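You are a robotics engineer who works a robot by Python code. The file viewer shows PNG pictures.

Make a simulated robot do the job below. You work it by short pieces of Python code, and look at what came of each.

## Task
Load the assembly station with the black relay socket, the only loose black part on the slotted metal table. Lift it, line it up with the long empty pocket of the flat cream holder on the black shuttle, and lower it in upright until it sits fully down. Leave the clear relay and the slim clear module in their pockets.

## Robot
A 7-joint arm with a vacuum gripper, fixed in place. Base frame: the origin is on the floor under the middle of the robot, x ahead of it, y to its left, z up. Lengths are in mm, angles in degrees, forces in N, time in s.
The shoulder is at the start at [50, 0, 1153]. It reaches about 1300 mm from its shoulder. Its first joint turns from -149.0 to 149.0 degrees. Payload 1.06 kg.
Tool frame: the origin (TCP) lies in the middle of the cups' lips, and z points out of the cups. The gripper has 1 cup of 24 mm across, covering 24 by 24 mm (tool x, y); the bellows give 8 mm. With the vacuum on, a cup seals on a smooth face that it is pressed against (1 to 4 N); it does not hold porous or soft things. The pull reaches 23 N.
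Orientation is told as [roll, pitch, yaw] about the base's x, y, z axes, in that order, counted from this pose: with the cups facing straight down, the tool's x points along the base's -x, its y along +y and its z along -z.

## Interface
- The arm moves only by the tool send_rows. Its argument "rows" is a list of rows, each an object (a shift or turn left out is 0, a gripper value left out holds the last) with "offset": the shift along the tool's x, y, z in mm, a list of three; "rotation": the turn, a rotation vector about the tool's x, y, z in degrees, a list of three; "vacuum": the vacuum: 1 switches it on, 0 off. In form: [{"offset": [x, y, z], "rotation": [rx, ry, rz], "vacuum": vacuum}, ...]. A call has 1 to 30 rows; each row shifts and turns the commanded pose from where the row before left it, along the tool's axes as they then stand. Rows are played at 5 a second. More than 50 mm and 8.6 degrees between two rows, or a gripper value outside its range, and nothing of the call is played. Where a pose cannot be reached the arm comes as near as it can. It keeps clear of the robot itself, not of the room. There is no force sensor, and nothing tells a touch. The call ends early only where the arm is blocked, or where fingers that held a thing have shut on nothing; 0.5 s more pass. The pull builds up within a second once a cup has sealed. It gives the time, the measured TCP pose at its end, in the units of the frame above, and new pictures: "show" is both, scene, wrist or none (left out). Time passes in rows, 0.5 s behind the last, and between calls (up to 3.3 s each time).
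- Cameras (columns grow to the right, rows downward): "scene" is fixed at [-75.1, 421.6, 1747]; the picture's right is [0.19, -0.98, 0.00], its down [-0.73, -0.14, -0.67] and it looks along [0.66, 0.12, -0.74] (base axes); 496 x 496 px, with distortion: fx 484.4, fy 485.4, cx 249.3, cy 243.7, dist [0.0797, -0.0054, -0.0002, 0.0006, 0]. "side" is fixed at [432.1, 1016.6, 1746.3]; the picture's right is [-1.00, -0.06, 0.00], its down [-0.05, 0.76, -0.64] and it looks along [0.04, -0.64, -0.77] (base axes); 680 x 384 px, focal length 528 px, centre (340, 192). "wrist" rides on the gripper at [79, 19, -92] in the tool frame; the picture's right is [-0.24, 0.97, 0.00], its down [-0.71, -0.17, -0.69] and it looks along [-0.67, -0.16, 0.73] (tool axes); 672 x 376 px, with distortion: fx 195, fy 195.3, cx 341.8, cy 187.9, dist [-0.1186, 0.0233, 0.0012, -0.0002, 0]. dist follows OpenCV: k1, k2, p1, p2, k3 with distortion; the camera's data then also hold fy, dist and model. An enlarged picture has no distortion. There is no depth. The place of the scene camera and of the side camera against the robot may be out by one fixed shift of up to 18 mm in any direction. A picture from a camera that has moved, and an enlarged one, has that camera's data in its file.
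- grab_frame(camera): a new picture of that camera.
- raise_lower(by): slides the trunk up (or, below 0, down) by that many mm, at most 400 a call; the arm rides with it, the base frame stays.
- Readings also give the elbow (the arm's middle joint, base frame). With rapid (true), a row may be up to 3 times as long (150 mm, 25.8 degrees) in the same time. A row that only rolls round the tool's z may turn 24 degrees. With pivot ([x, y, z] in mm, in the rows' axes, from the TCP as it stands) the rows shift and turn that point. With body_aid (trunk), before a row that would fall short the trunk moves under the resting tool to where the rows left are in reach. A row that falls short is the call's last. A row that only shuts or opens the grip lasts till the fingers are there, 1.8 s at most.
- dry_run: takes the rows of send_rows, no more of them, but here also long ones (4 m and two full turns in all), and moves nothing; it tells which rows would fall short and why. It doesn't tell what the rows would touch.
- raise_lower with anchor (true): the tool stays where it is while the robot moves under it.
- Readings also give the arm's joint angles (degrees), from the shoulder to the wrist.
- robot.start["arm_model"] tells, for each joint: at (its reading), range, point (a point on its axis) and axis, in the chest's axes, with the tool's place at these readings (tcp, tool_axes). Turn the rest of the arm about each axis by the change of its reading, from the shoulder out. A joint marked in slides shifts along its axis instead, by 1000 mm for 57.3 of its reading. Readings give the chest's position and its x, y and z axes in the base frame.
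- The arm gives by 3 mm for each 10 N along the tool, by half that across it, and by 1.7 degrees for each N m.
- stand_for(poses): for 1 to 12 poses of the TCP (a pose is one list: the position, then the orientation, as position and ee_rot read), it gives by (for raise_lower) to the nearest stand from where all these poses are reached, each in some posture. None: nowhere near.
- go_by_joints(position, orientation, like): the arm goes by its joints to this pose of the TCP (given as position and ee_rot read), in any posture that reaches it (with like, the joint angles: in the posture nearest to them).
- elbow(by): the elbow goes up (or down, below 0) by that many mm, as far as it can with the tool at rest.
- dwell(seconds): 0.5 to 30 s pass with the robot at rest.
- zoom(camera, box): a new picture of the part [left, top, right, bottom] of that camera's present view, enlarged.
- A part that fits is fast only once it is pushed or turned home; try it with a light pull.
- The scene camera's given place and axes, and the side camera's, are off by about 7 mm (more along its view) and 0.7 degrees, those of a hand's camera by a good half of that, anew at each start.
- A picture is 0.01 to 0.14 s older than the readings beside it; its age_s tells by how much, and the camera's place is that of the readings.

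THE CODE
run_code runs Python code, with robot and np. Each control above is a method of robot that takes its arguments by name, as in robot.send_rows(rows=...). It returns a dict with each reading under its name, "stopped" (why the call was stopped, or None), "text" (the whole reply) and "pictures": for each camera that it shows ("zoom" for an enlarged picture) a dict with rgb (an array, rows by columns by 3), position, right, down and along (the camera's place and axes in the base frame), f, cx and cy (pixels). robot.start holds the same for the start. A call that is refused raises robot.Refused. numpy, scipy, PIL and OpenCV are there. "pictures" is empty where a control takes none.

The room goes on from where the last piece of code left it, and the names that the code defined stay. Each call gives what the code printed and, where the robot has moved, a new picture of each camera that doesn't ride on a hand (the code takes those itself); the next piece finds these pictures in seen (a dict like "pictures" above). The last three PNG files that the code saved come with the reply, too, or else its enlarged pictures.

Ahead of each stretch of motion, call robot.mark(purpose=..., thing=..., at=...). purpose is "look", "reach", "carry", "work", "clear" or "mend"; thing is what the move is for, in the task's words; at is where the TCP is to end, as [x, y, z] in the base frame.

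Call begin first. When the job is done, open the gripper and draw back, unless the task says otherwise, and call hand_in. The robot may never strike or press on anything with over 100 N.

Request:
begin()

```text
The code runs in /workdir/runs/start0.
clock: 0.0
position: [834.1, 431.0, 1210.0]
ee_rot: [0.0, 0.0, 0.1]
joint angles: [-28.7, 105.7, 12.9, 12.9, 0.0, -105.7, 28.7]
elbow: [751.2, 383.2, 1378.2]
trunk travel left (down, up): [-648.0, 62.0]
chest position: [-0.3, -0.4, 1152.5]
chest axes: [[1.0, 0.0, 0.0], [0.0, 1.0, -0.0001], [0.0, 0.0001, 1.0]]
at 0 s; pictures: scene, side
```

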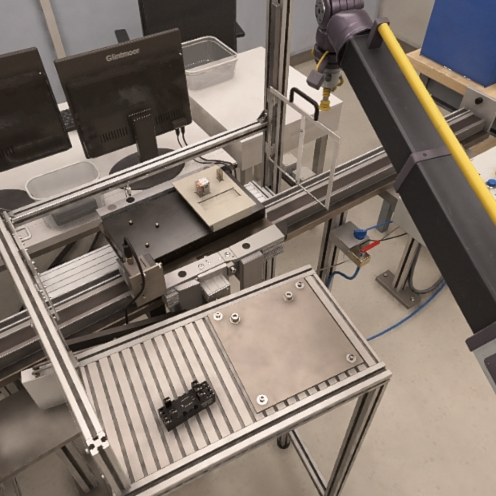

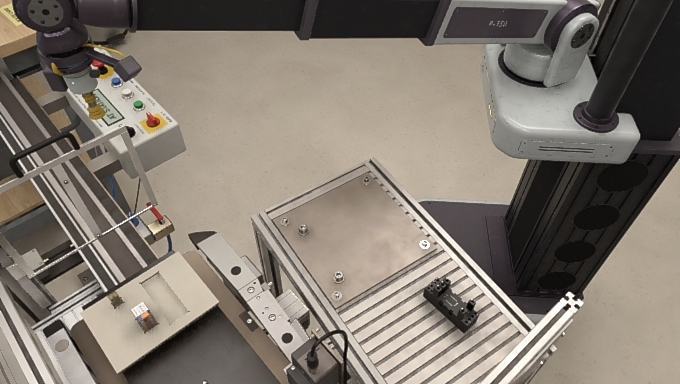

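```python
print(robot.start.keys())
print(robot.start['arm_model'])
from PIL import Image
def save(p,n): Image.fromarray(p['rgb']).save(n)
z1=robot.zoom(camera='scene',box=[146,364,228,446])['pictures']['zoom']; save(z1,'a.png')
z2=robot.zoom(camera='side',box=[410,262,494,346])['pictures']['zoom']; save(z2,'b.png')
w0=robot.grab_frame(camera='wrist')['pictures']['wrist']; save(w0,'c.png')
for p in (z1,z2,w0): print({k:v for k,v in p.items() if k!='rgb'},p['rgb'].shape)
```

```text
dict_keys(['stopped', 'text', 'clock', 'position', 'ee_rot', 'joint angles', 'elbow', 'trunk travel left (down, up)', 'chest position', 'chest axes', 'pictures', 'arm_model'])
{'at': [-28.69, 105.69, 12.88, 12.88, 0.0, -105.69, 28.69], 'range': [[-147.0, 147.0], [38.0, 138.0], [0.0, 18.0], [0.0, 18.0], [-164.0, 164.0], [-115.0, 115.0], [-172.0, 172.0]], 'point': [[50.0, -0.1, -129.9], [50.0, -0.1, 0.1], [543.9, 270.1, 158.3], [750.7, 383.2, 224.6], [750.7, 383.2, 224.6], [835.1, 429.4, 251.7], [835.2, 429.4, 186.7]], 'axis': [[0.0, 0.0001, -1.0], [0.48, -0.8773, -0.0001], [0.8446, 0.4621, 0.2706], [0.8446, 0.4621, 0.2706], [0.8446, 0.4621, 0.2706], [0.48, -0.8773, 0.0], [0.0001, 0.0001, -1.0]], 'slides': [False, False, True, True, False, False, False], 'tcp': [835.2, 429.5, 58.7], 'tool_axes': [[-1.0, 0.0, -0.0001], [0.0, 1.0, 0.0001], [0.0001, 0.0001, -1.0]]}
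{'position': array([ -75.1,  421.6, 1747. ]), 'right': array([ 0.186 , -0.9826,  0.    ]), 'down': array([-0.728 , -0.1378, -0.6715]), 'along': array([ 0.6598,  0.1249, -0.741 ]), 'f': 2950.2, 'cx': 624.3, 'cy': -721.5, 'age_s': 0.075} (496, 496, 3)
{'position': array([ 432.1, 1016.6, 1746.3]), 'right': array([-0.9979, -0.0649,  0.    ]), 'down': array([-0.0497,  0.7636, -0.6437]), 'along': array([ 0.0418, -0.6424, -0.7652]), 'f': 2411.5, 'cx': -172.0, 'cy': -320.0, 'age_s': 0.083} (384, 680, 3)
{'position': array([ 754.9,  449.3, 1304. ]), 'right': array([0.2361, 0.9717, 0.0011]), 'down': array([ 0.7071, -0.1726,  0.6857]), 'along': array([ 0.6666, -0.1611, -0.7278]), 'f': 195.0, 'cx': 341.8, 'cy': 187.9, 'fy': 195.3, 'dist': array([-0.1186,  0.0233,  0.0012, -0.0002,  0.    ]), 'model': 'radial', 'age_s': 0.089} (376, 672, 3)
at 0 s; pictures: a.png, b.png, c.png
```

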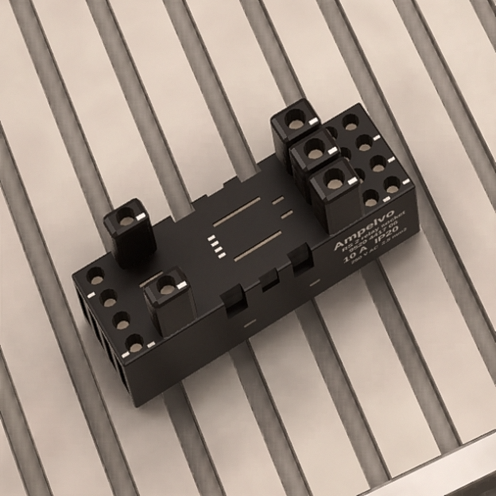

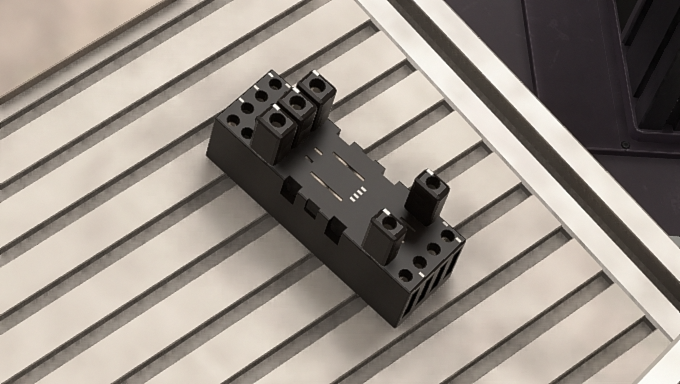

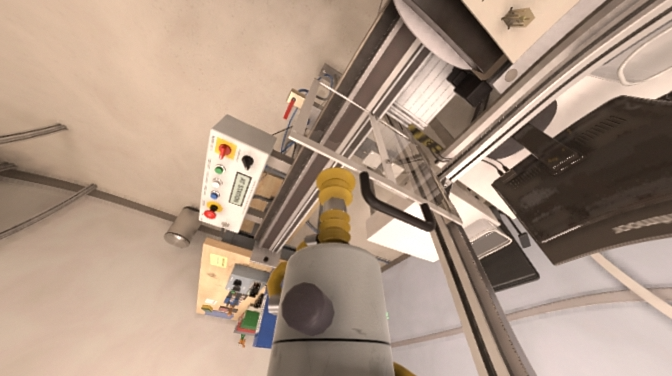

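```python
h1=robot.zoom(camera='scene',box=[168,152,260,244])['pictures']['zoom']; save(h1,'a.png')
h2=robot.zoom(camera='side',box=[70,245,235,378])['pictures']['zoom']; save(h2,'b.png')
h3=robot.zoom(camera='side',box=[100,262,213,326])['pictures']['zoom']; save(h3,'c.png')
for p in (h1,h2,h3): print({k:v for k,v in p.items() if k!='rgb'},p['rgb'].shape)
```

```text
{'position': array([ -75.1,  421.6, 1747. ]), 'right': array([ 0.186 , -0.9826,  0.    ]), 'down': array([-0.728 , -0.1378, -0.6715]), 'along': array([ 0.6598,  0.1249, -0.741 ]), 'f': 2617.5, 'cx': 438.3, 'cy': 493.5, 'age_s': 0.075} (496, 496, 3)
{'position': array([ 432.1, 1016.6, 1746.3]), 'right': array([-0.9979, -0.0649,  0.    ]), 'down': array([-0.0497,  0.7636, -0.6437]), 'along': array([ 0.0418, -0.6424, -0.7652]), 'f': 1523.1, 'cx': 881.4, 'cy': -153.0, 'age_s': 0.083} (384, 680, 3)
{'position': array([ 432.1, 1016.6, 1746.3]), 'right': array([-0.9979, -0.0649,  0.    ]), 'down': array([-0.0497,  0.7636, -0.6437]), 'along': array([ 0.0418, -0.6424, -0.7652]), 'f': 3165.1, 'cx': 1441.0, 'cy': -420.0, 'age_s': 0.083} (384, 680, 3)
at 0 s; pictures: a.png, b.png, c.png
```

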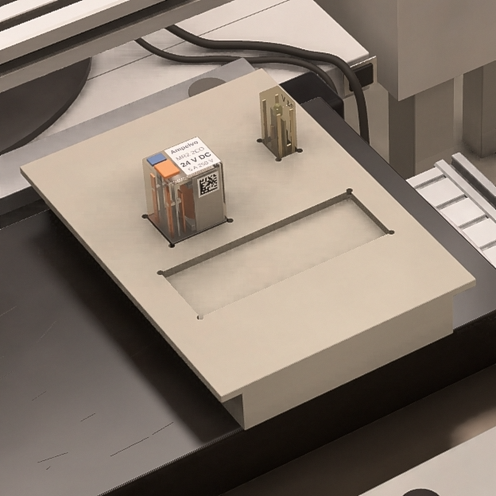

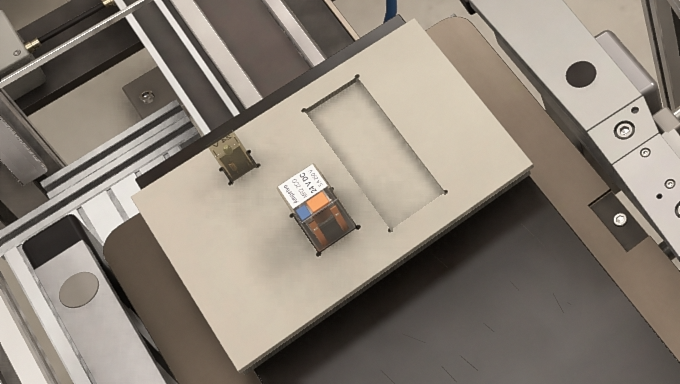

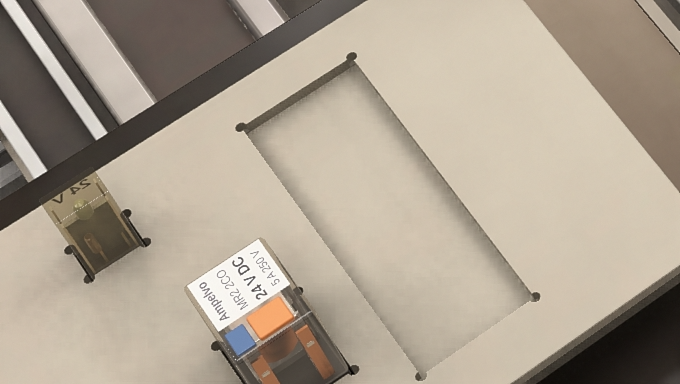

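```python
import cv2
np.set_printoptions(precision=2,suppress=True,linewidth=150)
def ray(p,uv):
    u,v=uv
    if 'dist' in p:
        K=np.array([[p['f'],0,p['cx']],[0,p.get('fy',p['f']),p['cy']],[0,0,1]])
        x,y=cv2.undistortPointsIter(np.array([[[u,v]]],float),K,np.array(p['dist']),None,None,(3,100,1e-9))[0,0]
    else:
        x=(u-p['cx'])/p['f'];y=(v-p['cy'])/p['f']
    d=p['along']+x*p['right']+y*p['down']
    return np.array(p['position'],float),d/np.linalg.norm(d)
def tri(*obs):
    A=np.zeros((3,3));b=np.zeros(3);R=[]
    for p,uv in obs:
        o,d=ray(p,uv);M=np.eye(3)-np.outer(d,d);A+=M;b+=M@o;R.append((o,M))
    X=np.linalg.solve(A,b)
    return X,[np.linalg.norm(M@(X-o)) for o,M in R]
def onz(p,uv,z):
    o,d=ray(p,uv);return o+d*(z-o[2])/d[2]
def proj(p,X):
    X=np.atleast_2d(X)-p['position'];c=np.stack([X@p['right'],X@p['down'],X@p['along']],1)
    x=c[:,0]/c[:,2];y=c[:,1]/c[:,2]
    if 'dist' in p:
        k1,k2,p1,p2,k3=p['dist'];r=x*x+y*y;s=1+k1*r+k2*r*r+k3*r**3
        x,y=x*s+2*p1*x*y+p2*(r+2*x*x),y*s+p1*(r+2*y*y)+2*p2*x*y
    return np.stack([p['cx']+p['f']*x,p['cy']+p.get('fy',p['f'])*y],1)
P={}
for n,a,b in [('A',(161,272),(421,376)),('B',(349,191),(241,127)),('C',(391,232),(352,57)),('D',(200,317),(535,297))]:
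    P[n],r=tri((h1,a),(h3,b));print(n,P[n],r)
for a,b in ['AB','BC','CD','DA']: print(a,b,np.linalg.norm(P[a]-P[b]),np.degrees(np.arctan2(*(P[b]-P[a])[1::-1])))
for n,a,b in [('h1',(20,167),(238,370)),('h2',(263,68),(131,197)),('h3',(476,281),(415,18)),('h4',(221,396),(532,166))]:
    print(n,tri((h1,a),(h2,b)))
S={}
for n,a,b in [('t1',(126,214),(389,220)),('t2',(168,287),(432,180)),('t3',(295,117),(277,120)),('t4',(314,147),(297,101)),('t5',(334,179),(317,84)),
  ('c1',(72,275),(410,292)),('c2',(123,367),(466,240)),('c3',(359,102),(215,118)),('c4',(414,186),(272,69))]:
    S[n],r=tri((z1,a),(z2,b));print(n,S[n],r)
```

```text
A [ 704.35  680.03 1000.47] [np.float64(11.56734711916545), np.float64(11.56734711916516)]
B [ 770.96  613.43 1000.44] [np.float64(12.455178695944744), np.float64(12.455178695944948)]
C [ 747.71  590.27 1000.82] [np.float64(12.202711726337975), np.float64(12.202711726338103)]
D [ 680.76  657.   1000.95] [np.float64(11.771089019058183), np.float64(11.77108901905802)]
A B 94.19251544503743 -44.99672670025556
B C 32.824633852169306 -135.10435993175304
C D 94.5267117363173 135.0949614344059
D A 32.97948892878981 44.31582433453681
h1 (array([759.21, 758.04, 999.64]), [np.float64(11.885594695892244), np.float64(11.885594695892317)])
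h2 (array([847.4 , 670.22, 999.29]), [np.float64(12.108125196925062), np.float64(12.108125196924862)])
h3 (array([ 725.66,  549.27, 1000.1 ]), [np.float64(12.526213271770898), np.float64(12.526213271770619)])
h4 (array([638.61, 637.84, 999.8 ]), [np.float64(11.391836899749883), np.float64(11.39183689974999)])
t1 [254.05 614.1  979.4 ] [np.float64(11.079341937632675), np.float64(11.079341937632673)]
t2 [237.08 597.   978.23] [np.float64(11.367603810807044), np.float64(11.367603810807246)]
t3 [290.93 576.56 978.3 ] [np.float64(11.071471863040616), np.float64(11.071471863040687)]
t4 [283.2  568.78 978.87] [np.float64(11.327842453722399), np.float64(11.32784245372227)]
t5 [275.37 560.99 978.4 ] [np.float64(11.404249446414108), np.float64(11.404249446414056)]
c1 [243.77 629.35 956.41] [np.float64(11.167382380264545), np.float64(11.1673823802647)]
c2 [221.8  607.75 956.07] [np.float64(11.285300299546906), np.float64(11.285300299546945)]
c3 [309.74 564.24 955.58] [np.float64(11.34344071639383), np.float64(11.343440716393848)]
c4 [287.53 542.37 956.23] [np.float64(11.51231822867388), np.float64(11.512318228674019)]
at 0 s; pictures: none, as the robot has not moved
```

```python
g1=robot.zoom(camera='scene',box=[285,35,368,118])['pictures']['zoom']; save(g1,'a.png')
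g2=robot.zoom(camera='side',box=[40,62,153,126])['pictures']['zoom']; save(g2,'b.png')
g3=robot.zoom(camera='wrist',box=[250,155,420,250])['pictures']['zoom']; save(g3,'c.png')
for p in (g1,g2,g3): print({k:v for k,v in p.items() if k!='rgb'},p['rgb'].shape, proj(p,np.array(robot.start['position'])))
```

```text
{'position': array([ -75.1,  421.6, 1747. ]), 'right': array([ 0.19, -0.98,  0.  ]), 'down': array([-0.73, -0.14, -0.67]), 'along': array([ 0.66,  0.12, -0.74]), 'f': 2915.9, 'cx': -211.5, 'cy': 1239.4, 'age_s': 0.075} (496, 496, 3) [[255.15 356.16]]
{'position': array([ 432.1, 1016.6, 1746.3]), 'right': array([-1.  , -0.06,  0.  ]), 'down': array([-0.05,  0.76, -0.64]), 'along': array([ 0.04, -0.64, -0.77]), 'f': 3165.1, 'cx': 1801.0, 'cy': 780.0, 'age_s': 0.083} (384, 680, 3) [[370.27 299.63]]
{'position': array([ 754.9,  449.3, 1304. ]), 'right': array([0.24, 0.97, 0.  ]), 'down': array([ 0.71, -0.17,  0.69]), 'along': array([ 0.67, -0.16, -0.73]), 'f': 744.5, 'cx': 364.1, 'cy': 130.7, 'age_s': 0.089} (378, 672, 3) [[368.98  98.95]]
at 0 s; pictures: a.png, b.png, c.png
```

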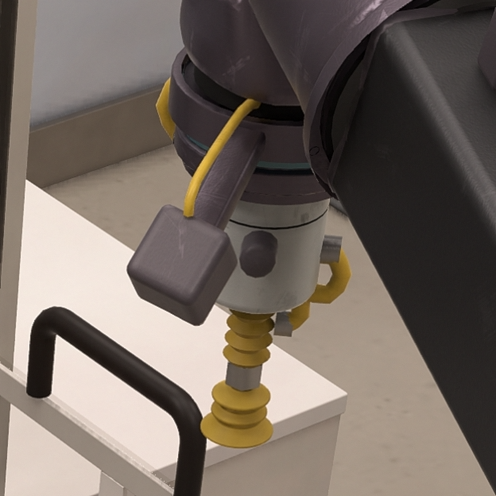

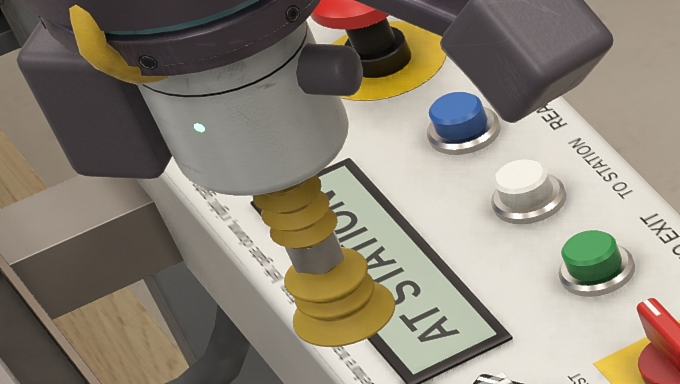

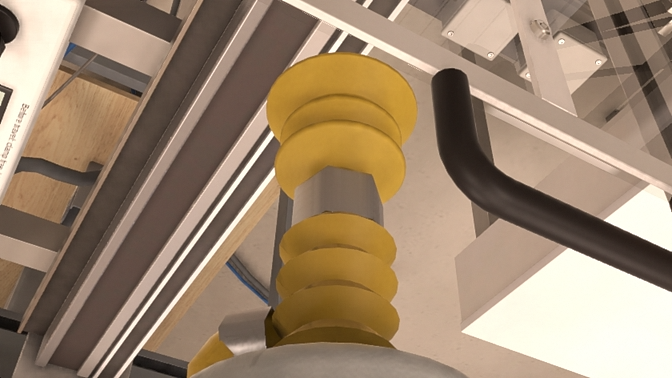

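```python
o1=robot.zoom(camera='scene',box=[0,190,300,490])['pictures']['zoom']; save(o1,'a.png')
o2=robot.zoom(camera='scene',box=[200,50,380,230])['pictures']['zoom']; save(o2,'b.png')
o3=robot.zoom(camera='side',box=[0,100,340,292])['pictures']['zoom']; save(o3,'c.png')
print(robot.start['text'])
```

```text
clock: 0.0
position: [834.1, 431.0, 1210.0]
ee_rot: [0.0, 0.0, 0.1]
joint angles: [-28.7, 105.7, 12.9, 12.9, 0.0, -105.7, 28.7]
elbow: [751.2, 383.2, 1378.2]
trunk travel left (down, up): [-648.0, 62.0]
chest position: [-0.3, -0.4, 1152.5]
chest axes: [[1.0, 0.0, 0.0], [0.0, 1.0, -0.0001], [0.0, 0.0001, 1.0]]
at 0 s; pictures: a.png, b.png, c.png
```

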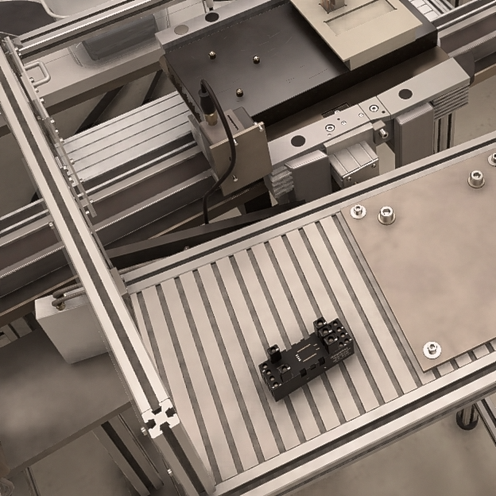

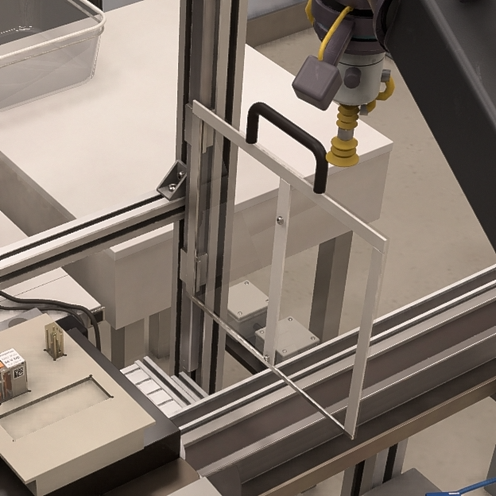

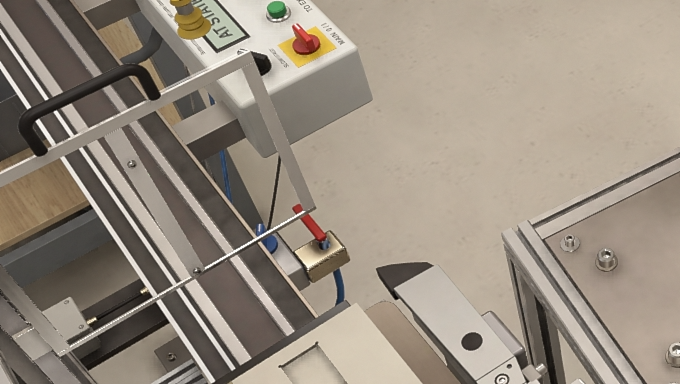

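```python
o4=robot.zoom(camera='side',box=[440,250,680,384])['pictures']['zoom']; save(o4,'a.png')
o5=robot.zoom(camera='scene',box=[200,245,400,445])['pictures']['zoom']; save(o5,'b.png')
o6=robot.zoom(camera='side',box=[200,150,500,320])['pictures']['zoom']; save(o6,'c.png')
```

```text
at 0 s; pictures: a.png, b.png, c.png
```

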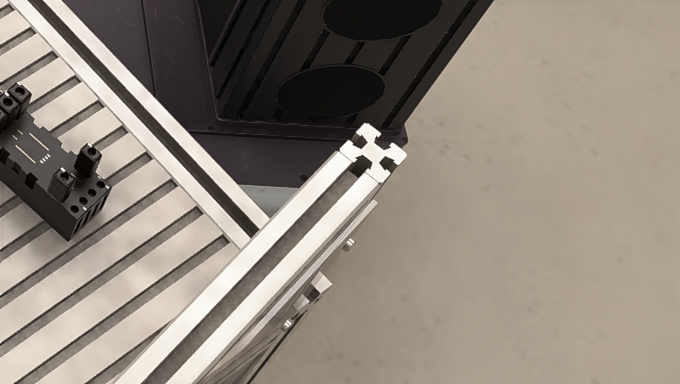

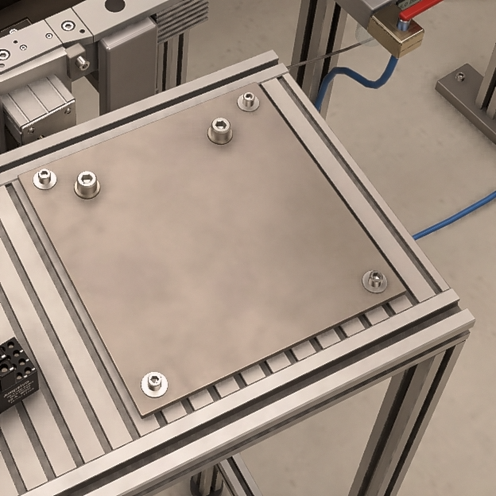

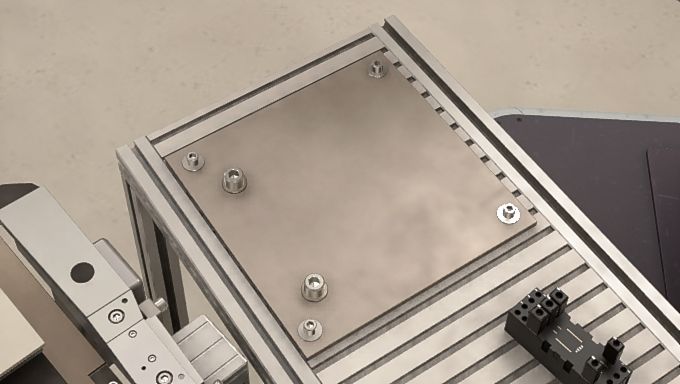

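```python
w01=robot.zoom(camera='wrist',box=[440,0,600,90])['pictures']['zoom']; save(w01,'a.png')
w02=robot.zoom(camera='wrist',box=[260,65,440,166])['pictures']['zoom']; save(w02,'b.png')
w03=robot.zoom(camera='wrist',box=[130,108,350,232])['pictures']['zoom']; save(w03,'c.png')
```

```text
at 0 s; pictures: a.png, b.png, c.png
```

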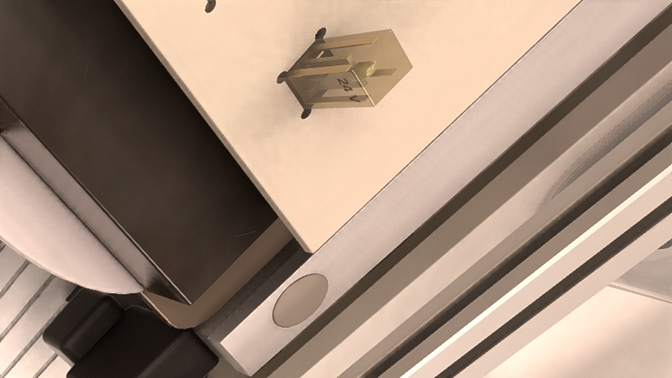

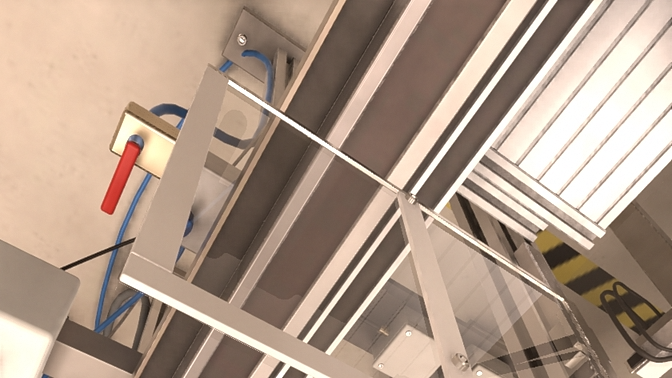

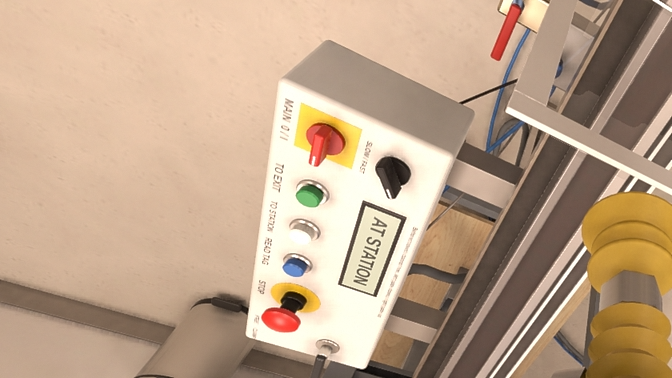

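```python
from scipy.optimize import least_squares
from scipy.spatial.transform import Rotation as Rot
OBS=[] # (name,cam,pic,uv,sigma)
def add(n,*os):
    for o in os:
        cam,p,uv=o[:3]; s=o[3] if len(o)>3 else 1.0
        OBS.append((n,cam,p,np.array(uv,float),s))
for n,a,b in [('A',(161,272),(421,376)),('B',(349,191),(241,127)),('C',(391,232),(352,57)),('D',(200,317),(535,297))]: add(n,('scene',h1,a),('side',h3,b))
for n,a,b in [('h1',(20,167),(238,370)),('h2',(263,68),(131,197)),('h3',(476,281),(415,18)),('h4',(221,396),(532,166))]: add(n,('scene',h1,a,1.5),('side',h2,b,1.5))
for n,a,b in [('t1',(126,214),(389,220)),('t2',(168,287),(432,180)),('t3',(295,117),(277,120)),('t4',(314,147),(297,101)),('t5',(334,179),(317,84)),
  ('c1',(72,275),(410,292)),('c2',(123,367),(466,240)),('c3',(359,102),(215,118)),('c4',(414,186),(272,69))]: add(n,('scene',z1,a),('side',z2,b))
for n,a,b in [('b1',(45,174),(310,326)),('b2',(87,178),(314,281)),('b3',(221,124),(233,174)),('b4',(249,97),(192,158)),('b5',(376,277),(377,65)),('b6',(154,380),(509,209))]: add(n,('scene',o5,a),('side',o6,b))
add('post',('scene',o1,(161,419)),('side',o4,(373,153),2))
add('door_t',('scene',o2,(386,241),1.5),('side',o3,(251,54),1.5),('w0',w02,(123,278),3))
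add('door_b',('scene',o2,(353,438),1.5),('side',o3,(314,208),1.5))
add('door_s',('scene',o2,(280,220)),('side',o3,(131,163)),('w0',w02,(462,361),3))
add('h2',('w0',w01,(312,252),1.5))
add('B',('w0',w01,(211,5),2))
add('green',('side',g2,(590,247),2),('w0',w03,(309,195)))
add('blue',('side',g2,(456,109),2),('w0',w03,(294,267)))
add('white',('side',g2,(520,176),2),('w0',w03,(301,234)))
add('cup0',('scene',g1,(236.5,427)),('side',g2,(344,312),1.5),('w0',g3,(342,106),2))
KNOWN={'cup0':(np.array([834.5,430.2,1211.0]),0.8)}
FLAT=[['A','B','C','D','h1','h2','h3','h4'],['t1','t2','t3','t4','t5'],['c1','c2','c3','c4'],['b1','b4','b5','b6'],['b2','b3']]
def corr(cam,p,C):
    q=dict(p);M=np.stack([p['right'],p['down'],p['along']],1)
    if cam in('scene','side'):
        c=C[cam];q['position']=p['position']+M@c[:3]+C['shift'][:3];M=M@Rot.from_rotvec(np.radians(c[3:])).as_matrix()
    else:
        c=C['wrist']+C.get(cam,np.zeros(6));q['position']=p['position']+M@c[:3];M=M@Rot.from_rotvec(np.radians(c[3:])).as_matrix()
    q['right'],q['down'],q['along']=M.T
    return q
def BA(verbose=True,extra=None):
    cams=['scene','side','shift','wrist']+sorted({o[1] for o in OBS if o[1] not in('scene','side')})
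    names=sorted({o[0] for o in OBS})
    sig={'scene':[5,5,10,.6,.6,.6],'side':[5,5,10,.6,.6,.6],'shift':[8,8,8,1,1,1],'wrist':[3,3,4,.35,.35,.35]}
    X0=[]
    for n in names:
        if n in KNOWN: X0.append(KNOWN[n][0])
        elif n in globals().get('X',{}): X0.append(X[n])
        else: X0.append(tri(*[(o[2],o[3]) for o in OBS if o[0]==n])[0])
    x0=np.r_[np.zeros(6*len(cams)),np.ravel(X0)]
    def un(x): return {c:x[6*i:6*i+6] for i,c in enumerate(cams)},dict(zip(names,x[6*len(cams):].reshape(-1,3)))
    def f(x):
        C,X=un(x);r=[];cache={}
        for n,cam,p,uv,s in OBS:
            if id(p) not in cache: cache[id(p)]=corr(cam,p,C)
            r+=list((proj(cache[id(p)],X[n])[0]-uv)/s)
        for c in cams: r+=list(C[c]/np.array(sig.get(c,[.7,.7,.7,.08,.08,.08])))
        for n,(v,s) in KNOWN.items(): r+=list((X[n]-v)/s)
        for g in FLAT:
            z=np.array([X[n][2] for n in g if n in X]);r+=list((z-z.mean())/0.2)
        if extra: r+=list(extra(C,X))
        return np.array(r)
    s=least_squares(f,x0,loss='soft_l1',f_scale=2,x_scale='jac')
    C_,X_=un(s.x);sd=np.sqrt(np.diag(np.linalg.inv(s.jac.T@s.jac)));Cs,Xs=un(sd)
    if verbose:
        for c in cams: print(c,C_[c],Cs[c])
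        for n in names: print(n,X_[n],Xs[n],' '.join('%s:%.1f,%.1f'%(o[1],*(s.fun[2*i:2*i+2]*o[4])) for i,o in enumerate(OBS) if o[0]==n))
    return C_,X_
C,X=BA()
```

```text
scene [ 0.96 -3.2   0.97  0.75  0.16 -0.08] [4.15 4.38 7.2  0.2  0.24 0.22]
side [ 2.11 -0.94 -2.05 -0.32  0.46  0.06] [4.06 4.04 6.72 0.19 0.24 0.23]
shift [ 1.34 -2.62  8.23 -0.   -0.   -0.  ] [5.83 4.98 5.3  1.   1.   1.  ]
wrist [ 3.53  0.1  -0.92  0.17 -0.04 -0.07] [1.16 1.15 1.91 0.23 0.22 0.22]
w0 [ 0.17  0.01 -0.03  0.01 -0.   -0.  ] [0.7  0.68 0.69 0.08 0.08 0.08]
A [ 700.98  678.9  1024.16] [1.88 2.55 2.41] scene:-0.5,0.4 side:-0.2,-0.3
B [ 766.45  612.77 1024.21] [1.55 1.96 2.41] scene:0.4,-0.3 side:0.1,0.5 w0:-0.8,-0.1
C [ 743.46  589.91 1024.2 ] [1.54 1.83 2.4 ] scene:0.1,0.4 side:-0.2,0.1
D [ 677.85  656.09 1024.19] [1.95 2.4  2.41] scene:0.2,0.1 side:-0.0,0.1
b1 [458.33 578.83 962.55] [3.69 2.46 3.15] scene:-0.5,0.2 side:-0.3,-0.5
b2 [457.21 544.09 968.52] [3.66 2.3  3.05] scene:0.1,-0.1 side:0.1,0.1
b3 [529.19 447.98 968.52] [3.05 1.86 3.05] scene:0.0,-0.1 side:0.1,0.1
b4 [565.75 429.15 962.55] [2.8  1.75 3.15] scene:-0.3,0.1 side:-0.1,-0.3
b5 [415.12 317.12 962.55] [4.03 2.5  3.15] scene:-0.0,-0.1 side:0.1,-0.0
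b6 [305.11 464.69 962.57] [4.97 2.62 3.15] scene:0.4,0.0 side:0.0,0.5
blue [1067.6   -40.87  892.41] [40.35 65.37 54.  ] side:-0.0,-0.0 w0:0.0,-0.0
c1 [247.   630.3  976.94] [5.54 3.37 3.09] scene:-0.1,0.2 side:-0.3,-0.0
c2 [225.09 608.99 976.86] [5.73 3.34 3.09] scene:-0.3,-0.3 side:0.3,-0.5
c3 [311.74 565.65 976.91] [4.93 2.83 3.08] scene:-0.3,0.2 side:-0.3,-0.4
c4 [289.76 544.05 976.97] [5.12 2.82 3.08] scene:0.2,0.3 side:-0.3,0.4
cup0 [ 834.45  430.01 1210.89] [0.78 0.79 0.78] scene:-0.1,0.1 side:0.5,0.1 w0:0.2,1.0
door_b [826.04 388.23 937.87] [2.57 1.92 3.98] scene:0.0,-0.0 side:0.0,0.0
door_s [ 909.67  476.26 1100.41] [1.82 1.21 1.95] scene:0.2,-0.6 side:0.3,0.6 w0:-0.5,-0.0
door_t [ 826.31  387.24 1146.58] [1.66 1.35 2.07] scene:0.9,0.7 side:-2.1,-2.0 w0:1.6,-3.0
green [974.13  59.75 906.8 ] [ 9.73 16.82 15.67] side:-0.3,0.2 w0:-0.2,-0.1
h1 [ 755.18  755.73 1024.17] [2.   3.2  2.42] scene:0.3,-0.3 side:0.3,0.3
h2 [ 841.64  668.56 1024.15] [1.72 2.42 2.41] scene:-0.1,0.4 side:-0.5,-0.8 w0:0.2,-0.1
h3 [ 720.99  549.65 1024.15] [1.69 1.64 2.41] scene:-0.1,-0.9 side:0.8,-0.1
h4 [ 635.58  637.31 1024.12] [2.25 2.37 2.41] scene:-1.0,-0.7 side:0.5,-1.5
post [ 135.07  654.56 1113.85] [6.58 3.92 2.7 ] scene:-0.2,0.1 side:-0.5,-0.4
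t1 [257.06 615.1  999.17] [5.44 3.25 2.89] scene:0.3,0.6 side:-0.6,0.7
t2 [239.93 598.26 998.99] [5.59 3.22 2.89] scene:0.1,-1.0 side:1.4,-0.2
t3 [293.18 577.8  999.07] [5.1  2.94 2.88] scene:-0.4,0.2 side:-0.3,-0.5
t4 [285.54 570.13 999.13] [5.16 2.93 2.88] scene:0.4,0.1 side:-0.1,0.6
t5 [277.65 562.47 999.06] [5.23 2.93 2.89] scene:0.2,-0.4 side:0.6,0.2
white [1020.66   10.31  900.34] [22.92 38.37 33.54] side:0.1,-0.0 w0:0.0,0.1
at 0 s; pictures: none, as the robot has not moved
```

```python
R0=np.diag([-1.,1,-1])
def Rof(rpy): return Rot.from_euler('xyz',rpy,degrees=True).as_matrix()@R0
def bez(pts,t):
    pts=[np.array(p,float) for p in pts]
    while len(pts)>1: pts=[a*(1-t)+b*t for a,b in zip(pts[:-1],pts[1:])]
    return pts[0]
def mkrows(pts,Ra,Rb,vmax=42,nmin=3,ramp=3,rspan=(0,1)):
    ts=np.linspace(0,1,400);Q=np.array([bez(pts,t) for t in ts]);L=np.r_[0,np.cumsum(np.linalg.norm(np.diff(Q,axis=0),axis=1))]
    rv=Rot.from_matrix(Ra.T@Rb).as_rotvec();n=nmin
    while True:
        k=np.arange(n);w=np.minimum(1,np.minimum(k+.6,n-1-k+.5)/ramp);w/=w.sum()
        if w.max()*L[-1]<=vmax and w.max()*np.degrees(np.linalg.norm(rv))/(rspan[1]-rspan[0])<8: break
        n+=1
    s=np.cumsum(w);rows=[];p=Q[0];R=Ra
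    for si in s:
        q=np.array([np.interp(si*L[-1],L,Q[:,j]) for j in range(3)])
        Rn=Ra@Rot.from_rotvec(rv*np.clip((si-rspan[0])/(rspan[1]-rspan[0]),0,1)).as_matrix()
        rows.append({'offset':[float(v) for v in R.T@(q-p)],'rotation':[float(v) for v in np.degrees(Rot.from_matrix(R.T@Rn).as_rotvec())]})
        p=q;R=Rn
    return rows
sc=corr('scene',robot.start['pictures']['scene'],C)
print('beam',onz(sc,(10,215),1114),onz(sc,(265,120),1114))
p0=np.array([834.5,430.3,1210.7]);T1=np.array([268.4,587.2,1035])
rows=mkrows([p0,(420,545,1190),(268.4,587.2,1140),T1],Rof([0,0,0.05]),Rof([0,0,58.5]),rspan=(0.02,.85))
print(len(rows));print(robot.dry_run(rows=rows)['text'])
print(robot.stand_for(poses=[[268,587,972,0,0,58.5],[722,634,1040,0,0,58.5],[500,600,1130,0,0,58.5]])['text'])
```

```text
beam [ 504.97  982.34 1114.  ] [ 915.15  564.68 1114.  ]
19
every row is in reach
by: 0.0
at 0 s; pictures: scene, side
```

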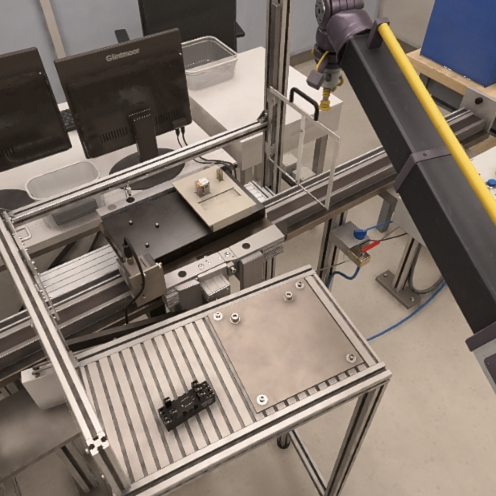

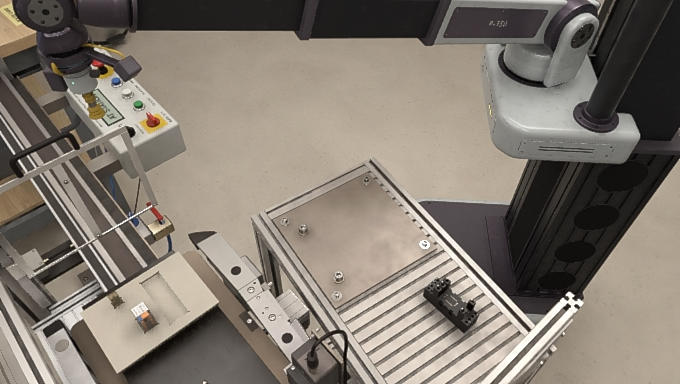

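```python
robot.mark(purpose='reach',thing='black relay socket',at=[268.4,587.2,975])
r1=robot.send_rows(rows=rows,show='wrist');print(r1['text'])
w1=r1['pictures']['wrist'];save(w1,'a.png')
w11=robot.zoom(camera='wrist',box=[250,75,420,170])['pictures']['zoom'];save(w11,'b.png')
s11=robot.zoom(camera='side',box=[400,235,540,345])['pictures']['zoom'];save(s11,'c.png')
print({k:v for k,v in w11.items() if k!='rgb'})
```

```text
clock: 4.2
position: [270.5, 585.8, 1035.6]
ee_rot: [0.2, -0.1, 58.5]
joint angles: [-69.4, 97.0, 4.3, 4.3, 0.2, -96.8, 10.9]
elbow: [236.0, 491.5, 1215.0]
joints allow a turn about the tool's z of: [160.0, -180.0]
trunk travel left (down, up): [-648.0, 62.0]
chest position: [-0.3, -0.4, 1152.5]
chest axes: [[1.0, 0.0, 0.0], [0.0, 1.0, -0.0002], [0.0, 0.0002, 1.0]]
{'position': array([ 211.9,  528.9, 1126.4]), 'right': array([-0.7 ,  0.71,  0.  ]), 'down': array([0.52, 0.51, 0.69]), 'along': array([ 0.48,  0.49, -0.73]), 'f': 713.4, 'cx': 363.7, 'cy': 442.8, 'age_s': 0.084}
at 4 s; pictures: scene, side, a.png, b.png, c.png
```

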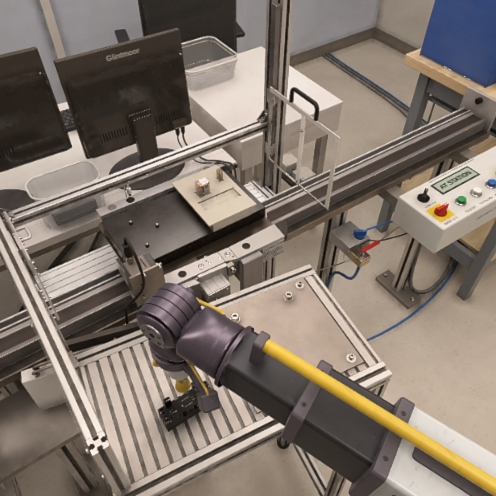

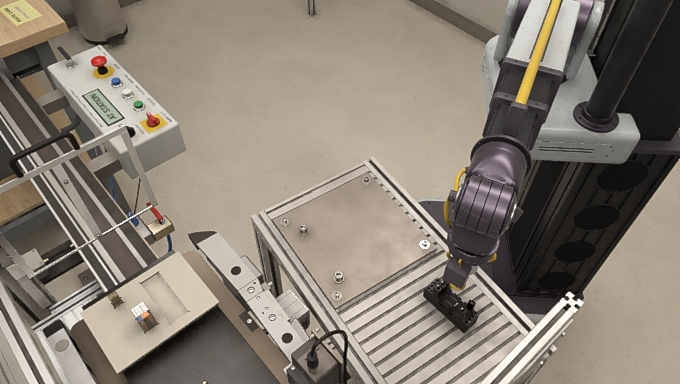

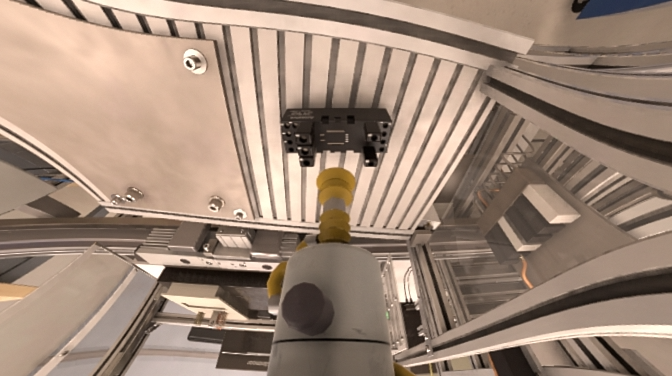

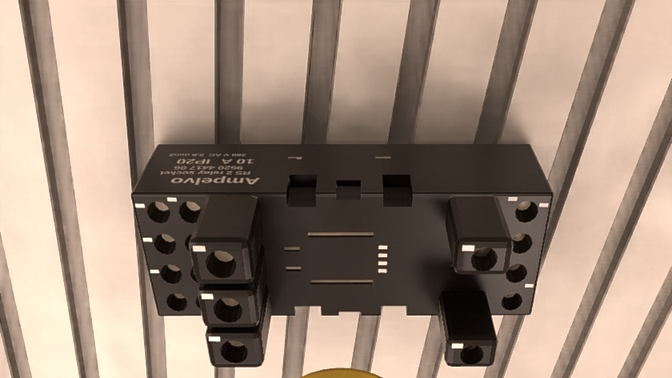

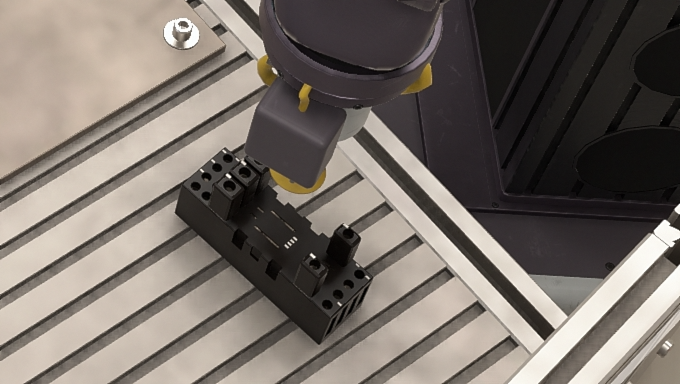

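```python
s12=robot.zoom(camera='scene',box=[146,354,228,436])['pictures']['zoom'];save(s12,'a.png')
w12=robot.zoom(camera='wrist',box=[100,165,260,255])['pictures']['zoom'];save(w12,'b.png')
w13=robot.zoom(camera='wrist',box=[140,30,252,93])['pictures']['zoom'];save(w13,'c.png')
for p in (w1,w11,w12,w13): print(p['position'],np.round(p['along'],4).tolist())
print(robot.grab_frame(camera='wrist')['text'])
```

```text
[ 211.9  528.9 1126.4] [0.4842, 0.4851, -0.7282]
[ 211.9  528.9 1126.4] [0.4842, 0.4851, -0.7282]
[ 211.9  528.9 1126.4] [0.4842, 0.4851, -0.7282]
[ 211.9  528.9 1126.4] [0.4842, 0.4851, -0.7282]
taken
at 4 s; pictures: a.png, b.png, c.png
```

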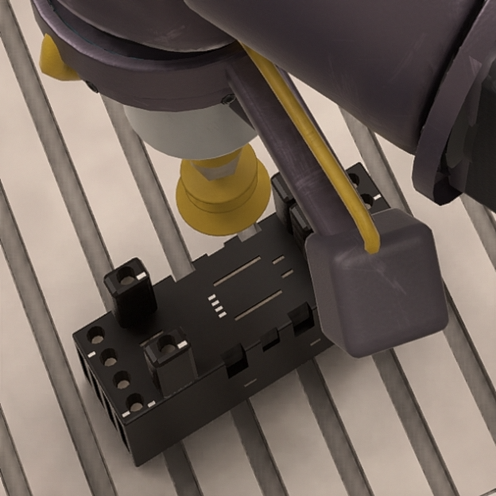

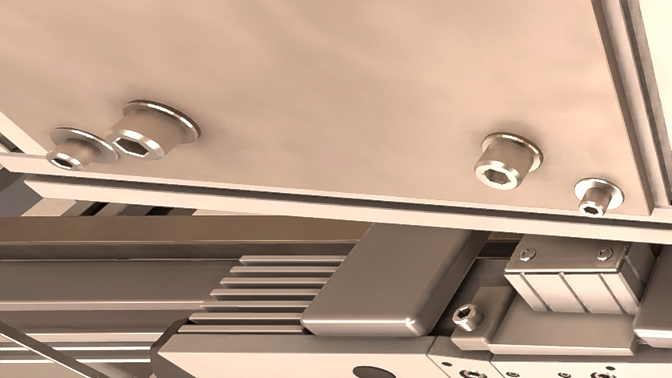

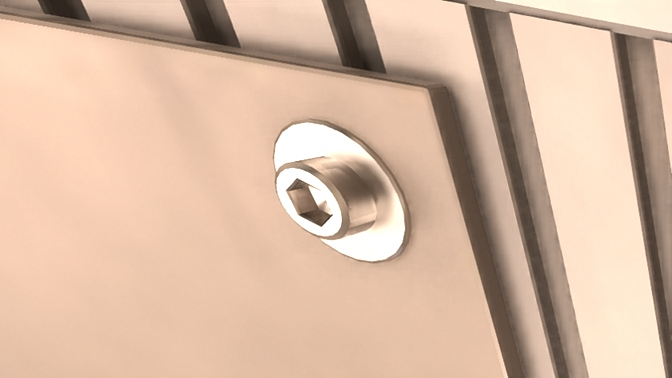

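```python
for n,uv in dict(c4=(132,194),c2=(553,194),c1=(531,315),c3=(158,316),t5=(222,263),t4=(228,309),t3=(234,351),t2=(483,259),t1=(471,353),d4=(158,144),d2=(532,144)).items(): add(n,('w1',w11,uv))
add('d2',('scene',z1,(136,407),1.5));add('d4',('scene',z1,(420,229),1.5))
add('d1',('side',z2,(394,327),1.5),('scene',z1,(85,316),3))
FLAT.append(['d1','d2','d4'])
for n,uv in dict(b4=(63,162),b3=(133,146),b2=(496,177),b1=(592,209)).items(): add(n,('w1',w12,uv))
add('b6',('w1',w13,(309,203)))
g31=robot.zoom(camera='wrist',box=[250,155,420,250])['pictures']['zoom']
add('cup1',('scene',s12,(223.5,194),1.5),('side',s11,(297,170),3),('w1',g31,(342,106),2))
KNOWN['cup1']=(np.array([269.4,586.4,1035.0]),0.7)
C,X=BA()
cen=np.mean([X[n] for n in('c1','c2','c3','c4')],0);print(cen)
for a,b in [('c1','c3'),('c2','c4'),('c2','c1'),('c4','c3'),('d2','d4'),'AB','DC','DA','CB']: print(a,b,np.linalg.norm(X[a]-X[b]),np.degrees(np.arctan2(*(X[b]-X[a])[1::-1])))
u=np.array([1,-1,0])/2**.5;v=np.array([1,1,0])/2**.5
for n in ['t1','t2','t3','t4','t5','d2','d4']: print(n,(X[n]-cen)@u,(X[n]-cen)@v,(X[n]-cen)[2])
q=corr('w1',w11,C)
for uv in [(288,207),(412,207),(348,200),(310,306),(392,306),(350,311),(258,197),(449,197),(308,234),(374,234),(310,282),(372,282),(383,259),(292,258)]:
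    d=onz(q,uv,cen[2])-cen;print(uv,round(d@u,1),round(d@v,1))
```

```text
scene [ 1.56 -3.8   2.9   0.8   0.07 -0.12] [3.91 4.06 4.83 0.14 0.17 0.09]
side [ 2.89 -0.92 -1.38 -0.32  0.36  0.01] [3.95 3.86 4.79 0.16 0.15 0.1 ]
shift [ 1.56 -4.22  7.68  0.   -0.   -0.  ] [4.04 4.05 4.67 1.   1.   1.  ]
wrist [ 2.98  0.42 -0.99  0.11  0.19 -0.08] [0.76 0.81 1.12 0.15 0.14 0.11]
w0 [ 0.14 -0.11 -0.11  0.01 -0.05 -0.02] [0.62 0.62 0.65 0.08 0.08 0.07]
w1 [ 0.01  0.13  0.08 -0.01  0.06  0.01] [0.62 0.62 0.64 0.08 0.08 0.07]
A [ 700.89  678.16 1025.36] [0.93 0.81 0.97] scene:-0.6,0.5 side:-0.3,-0.4
B [ 766.33  612.29 1025.4 ] [0.95 0.83 0.95] scene:0.4,-0.3 side:0.1,0.5 w0:-0.8,-0.3
C [ 743.42  589.47 1025.39] [0.91 0.82 0.96] scene:0.1,0.4 side:-0.2,0.1
D [ 677.85  655.37 1025.38] [0.88 0.78 0.96] scene:0.1,0.1 side:-0.0,0.1
b1 [458.77 578.1  964.72] [0.92 0.74 1.08] scene:-0.8,-0.1 side:0.2,-0.9 w1:-0.0,0.2
b2 [458.29 543.37 968.98] [0.91 0.7  1.09] scene:0.2,0.2 side:-0.2,0.7 w1:-0.1,-0.2
b3 [530.   447.66 968.92] [0.95 0.74 1.09] scene:-0.0,0.4 side:0.1,0.7 w1:-0.3,0.4
b4 [566.44 428.54 964.81] [1.   0.79 1.09] scene:0.3,-0.6 side:-0.0,-1.4 w1:0.5,-0.5
b5 [416.07 317.28 964.74] [0.96 0.96 1.1 ] scene:-0.2,-0.5 side:0.6,-0.4
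b6 [306.85 463.67 964.79] [0.75 0.7  1.1 ] scene:0.9,-1.1 side:-0.2,-0.5 w1:0.4,-0.2
blue [1051.8   -12.47  915.77] [34.56 55.65 46.21] side:0.2,0.4 w0:-0.1,0.3
c1 [248.37 629.09 978.19] [0.82 0.79 1.  ] scene:-0.5,-0.3 side:-0.4,0.1 w1:-0.1,-0.8
c2 [226.7  607.63 978.03] [0.81 0.78 1.01] scene:0.2,-1.2 side:-0.2,-0.7 w1:1.1,-0.3
c3 [313.07 564.56 978.14] [0.77 0.69 1.  ] scene:-0.1,-0.4 side:-0.5,-0.7 w1:0.7,-0.5
c4 [291.06 543.01 978.17] [0.75 0.69 1.01] scene:0.3,0.1 side:-0.2,0.2 w1:0.2,-0.0
cup0 [ 834.52  429.88 1211.29] [0.7  0.68 0.72] scene:0.1,0.2 side:0.6,0.4 w0:0.8,1.0
cup1 [ 269.39  586.38 1034.68] [0.62 0.62 0.66] scene:0.4,0.1 side:1.0,-0.8 w1:0.3,0.6
d1 [248.72 629.29 950.85] [0.94 0.94 1.34] side:0.0,-0.2 scene:-0.7,-0.2
d2 [226.43 607.3  950.87] [0.85 0.86 1.34] w1:-0.1,0.2 scene:0.1,0.8
d4 [290.85 542.75 950.86] [0.88 0.71 1.36] w1:-0.4,0.4 scene:-0.3,1.5
door_b [826.17 388.5  939.25] [2.21 1.61 2.57] scene:0.1,-0.1 side:0.1,0.1
door_s [ 909.45  476.32 1101.34] [1.41 1.04 1.43] scene:0.2,-0.7 side:0.3,0.6 w0:-0.6,-0.1
door_t [ 826.39  387.31 1147.27] [1.48 1.18 1.86] scene:0.9,0.6 side:-2.0,-2.0 w0:1.6,-3.1
green [971.52  66.9  913.49] [ 9.06 15.6  14.85] side:-0.9,0.4 w0:-0.5,-0.3
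h1 [ 754.87  754.85 1025.37] [1.19 1.01 0.97] scene:0.2,-0.1 side:0.1,0.3
h2 [ 841.24  668.16 1025.36] [1.13 1.02 0.97] scene:-0.4,0.5 side:-0.6,-0.7 w0:-0.1,-0.1
h3 [ 721.05  549.27 1025.34] [1.07 0.9  0.96] scene:-0.1,-0.9 side:0.8,-0.2
h4 [ 635.73  636.55 1025.32] [0.99 0.89 0.97] scene:-1.0,-0.7 side:0.5,-1.6
post [ 136.57  652.92 1114.43] [1.04 1.14 1.6 ] scene:-0.3,0.2 side:-0.6,-0.4
t1 [ 258.12  613.71 1000.05] [0.79 0.76 0.97] scene:0.5,1.6 side:-0.0,0.7 w1:-0.4,1.0
t2 [ 241.62  597.26 1000.03] [0.79 0.76 0.98] scene:-0.5,-2.4 side:0.5,0.4 w1:-0.1,-1.4
t3 [294.29 576.57 999.95] [0.76 0.7  0.97] scene:-0.1,0.9 side:-0.0,-0.5 w1:-0.2,0.8
t4 [ 286.65  568.97 1000.02] [0.76 0.7  0.98] scene:0.4,0.9 side:0.3,0.7 w1:-0.5,0.7
t5 [ 278.89  561.48 1000.  ] [0.75 0.7  0.98] scene:-0.2,-0.2 side:0.8,0.6 w1:-0.6,-0.0
white [1011.29   28.66  916.38] [20.34 33.79 29.92] side:-0.2,0.0 w0:-0.1,-0.1
[269.8  586.07 978.13]
c1 c3 91.38452912044447 -44.9235493433506
c2 c4 91.2059472121866 -45.114955499105726
c2 c1 30.49718303994863 44.73260334753945
c4 c3 30.803015310219973 44.40271185146009
d2 d4 91.18687553054316 -45.056660322457596
A B 92.8491472903084 -45.1874993054562
D C 92.96164976877367 -45.147019420404554
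D A 32.40181759597952 44.69069150764885
C B 32.3360901234901 44.889760287454635
t1 -27.801704316031067 11.28590145780515 21.918190340226033
t2 -27.836913939239032 -12.015074563682816 21.893252596294133
t3 24.036352220671823 10.604460350978998 21.81236537296911
t4 24.003708794338344 -0.17947283508998127 21.88415441314271
t5 23.818096961460547 -10.960899220711738 21.866242522921766
d2 -45.67344367429614 -15.658707729297218 -27.268064003176733
d4 45.513386643008204 -15.74888325248249 -27.278744870864443
(288, 207) 12.1 -12.4
(412, 207) -15.0 -12.3
(348, 200) -1.0 -14.0
(310, 306) 8.6 12.8
(392, 306) -11.4 12.9
(350, 311) -1.1 14.3
(258, 197) 18.4 -14.7
(449, 197) -23.0 -14.6
(308, 234) 8.1 -6.0
(374, 234) -6.8 -6.0
(310, 282) 8.2 6.2
(372, 282) -6.4 6.2
(383, 259) -8.9 0.2
(292, 258) 12.1 -0.1
at 4 s; pictures: 031_zoom.png
```

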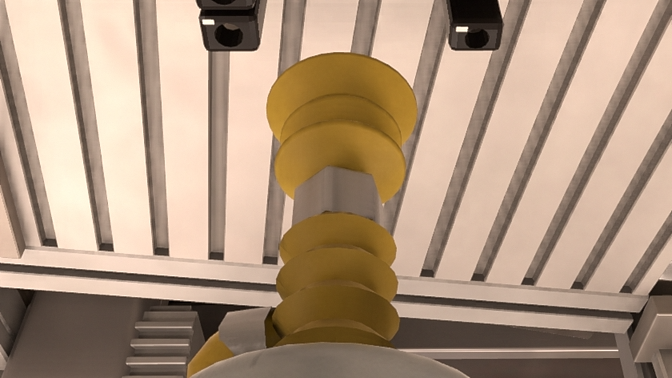

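```python
Rg=Rof([0,0,58.5])
pa=X['cup1'].copy();pg=np.array([cen[0],cen[1],cen[2]-3.5])
rows=mkrows([pa,pg],Rg,Rg,vmax=16,ramp=3)
rows[-2]['vacuum']=1
rows+= [{'offset':[0,0,0]}]*3
print([np.round(r['offset'],1).tolist() for r in rows])
robot.mark(purpose='reach',thing='black relay socket',at=[float(v) for v in pg])
r2=robot.send_rows(rows=rows,show='wrist');print(r2['text'])
w2=r2['pictures']['wrist']
w21=robot.zoom(camera='wrist',box=[226,125,446,249])['pictures']['zoom'];save(w21,'a.png')
s21=robot.zoom(camera='side',box=[410,262,494,346])['pictures']['zoom'];save(s21,'b.png')
s22=robot.zoom(camera='scene',box=[146,364,228,446])['pictures']['zoom'];save(s22,'c.png')
print(w2['position'])
```

```text
[[0.0, -0.0, 2.9], [0.0, -0.1, 7.8], [0.0, -0.1, 12.7], [0.0, -0.1, 14.6], [0.0, -0.1, 12.2], [0.0, -0.1, 7.3], [0.0, -0.0, 2.4], [0, 0, 0], [0, 0, 0], [0, 0, 0]]
clock: 6.3
position: [270.3, 587.6, 976.5]
ee_rot: [0.2, -0.1, 58.5]
joint angles: [-69.4, 91.5, 4.2, 4.2, 0.2, -91.4, 10.9]
elbow: [236.8, 494.2, 1166.4]
joints allow a turn about the tool's z of: [160.0, -180.0]
trunk travel left (down, up): [-648.0, 62.0]
chest position: [-0.3, -0.5, 1152.5]
chest axes: [[1.0, -0.0001, 0.0], [0.0001, 1.0, 0.0], [0.0, 0.0, 1.0]]
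[ 213.2  529.1 1068.9]
at 6 s; pictures: scene, side, a.png, b.png, c.png
```

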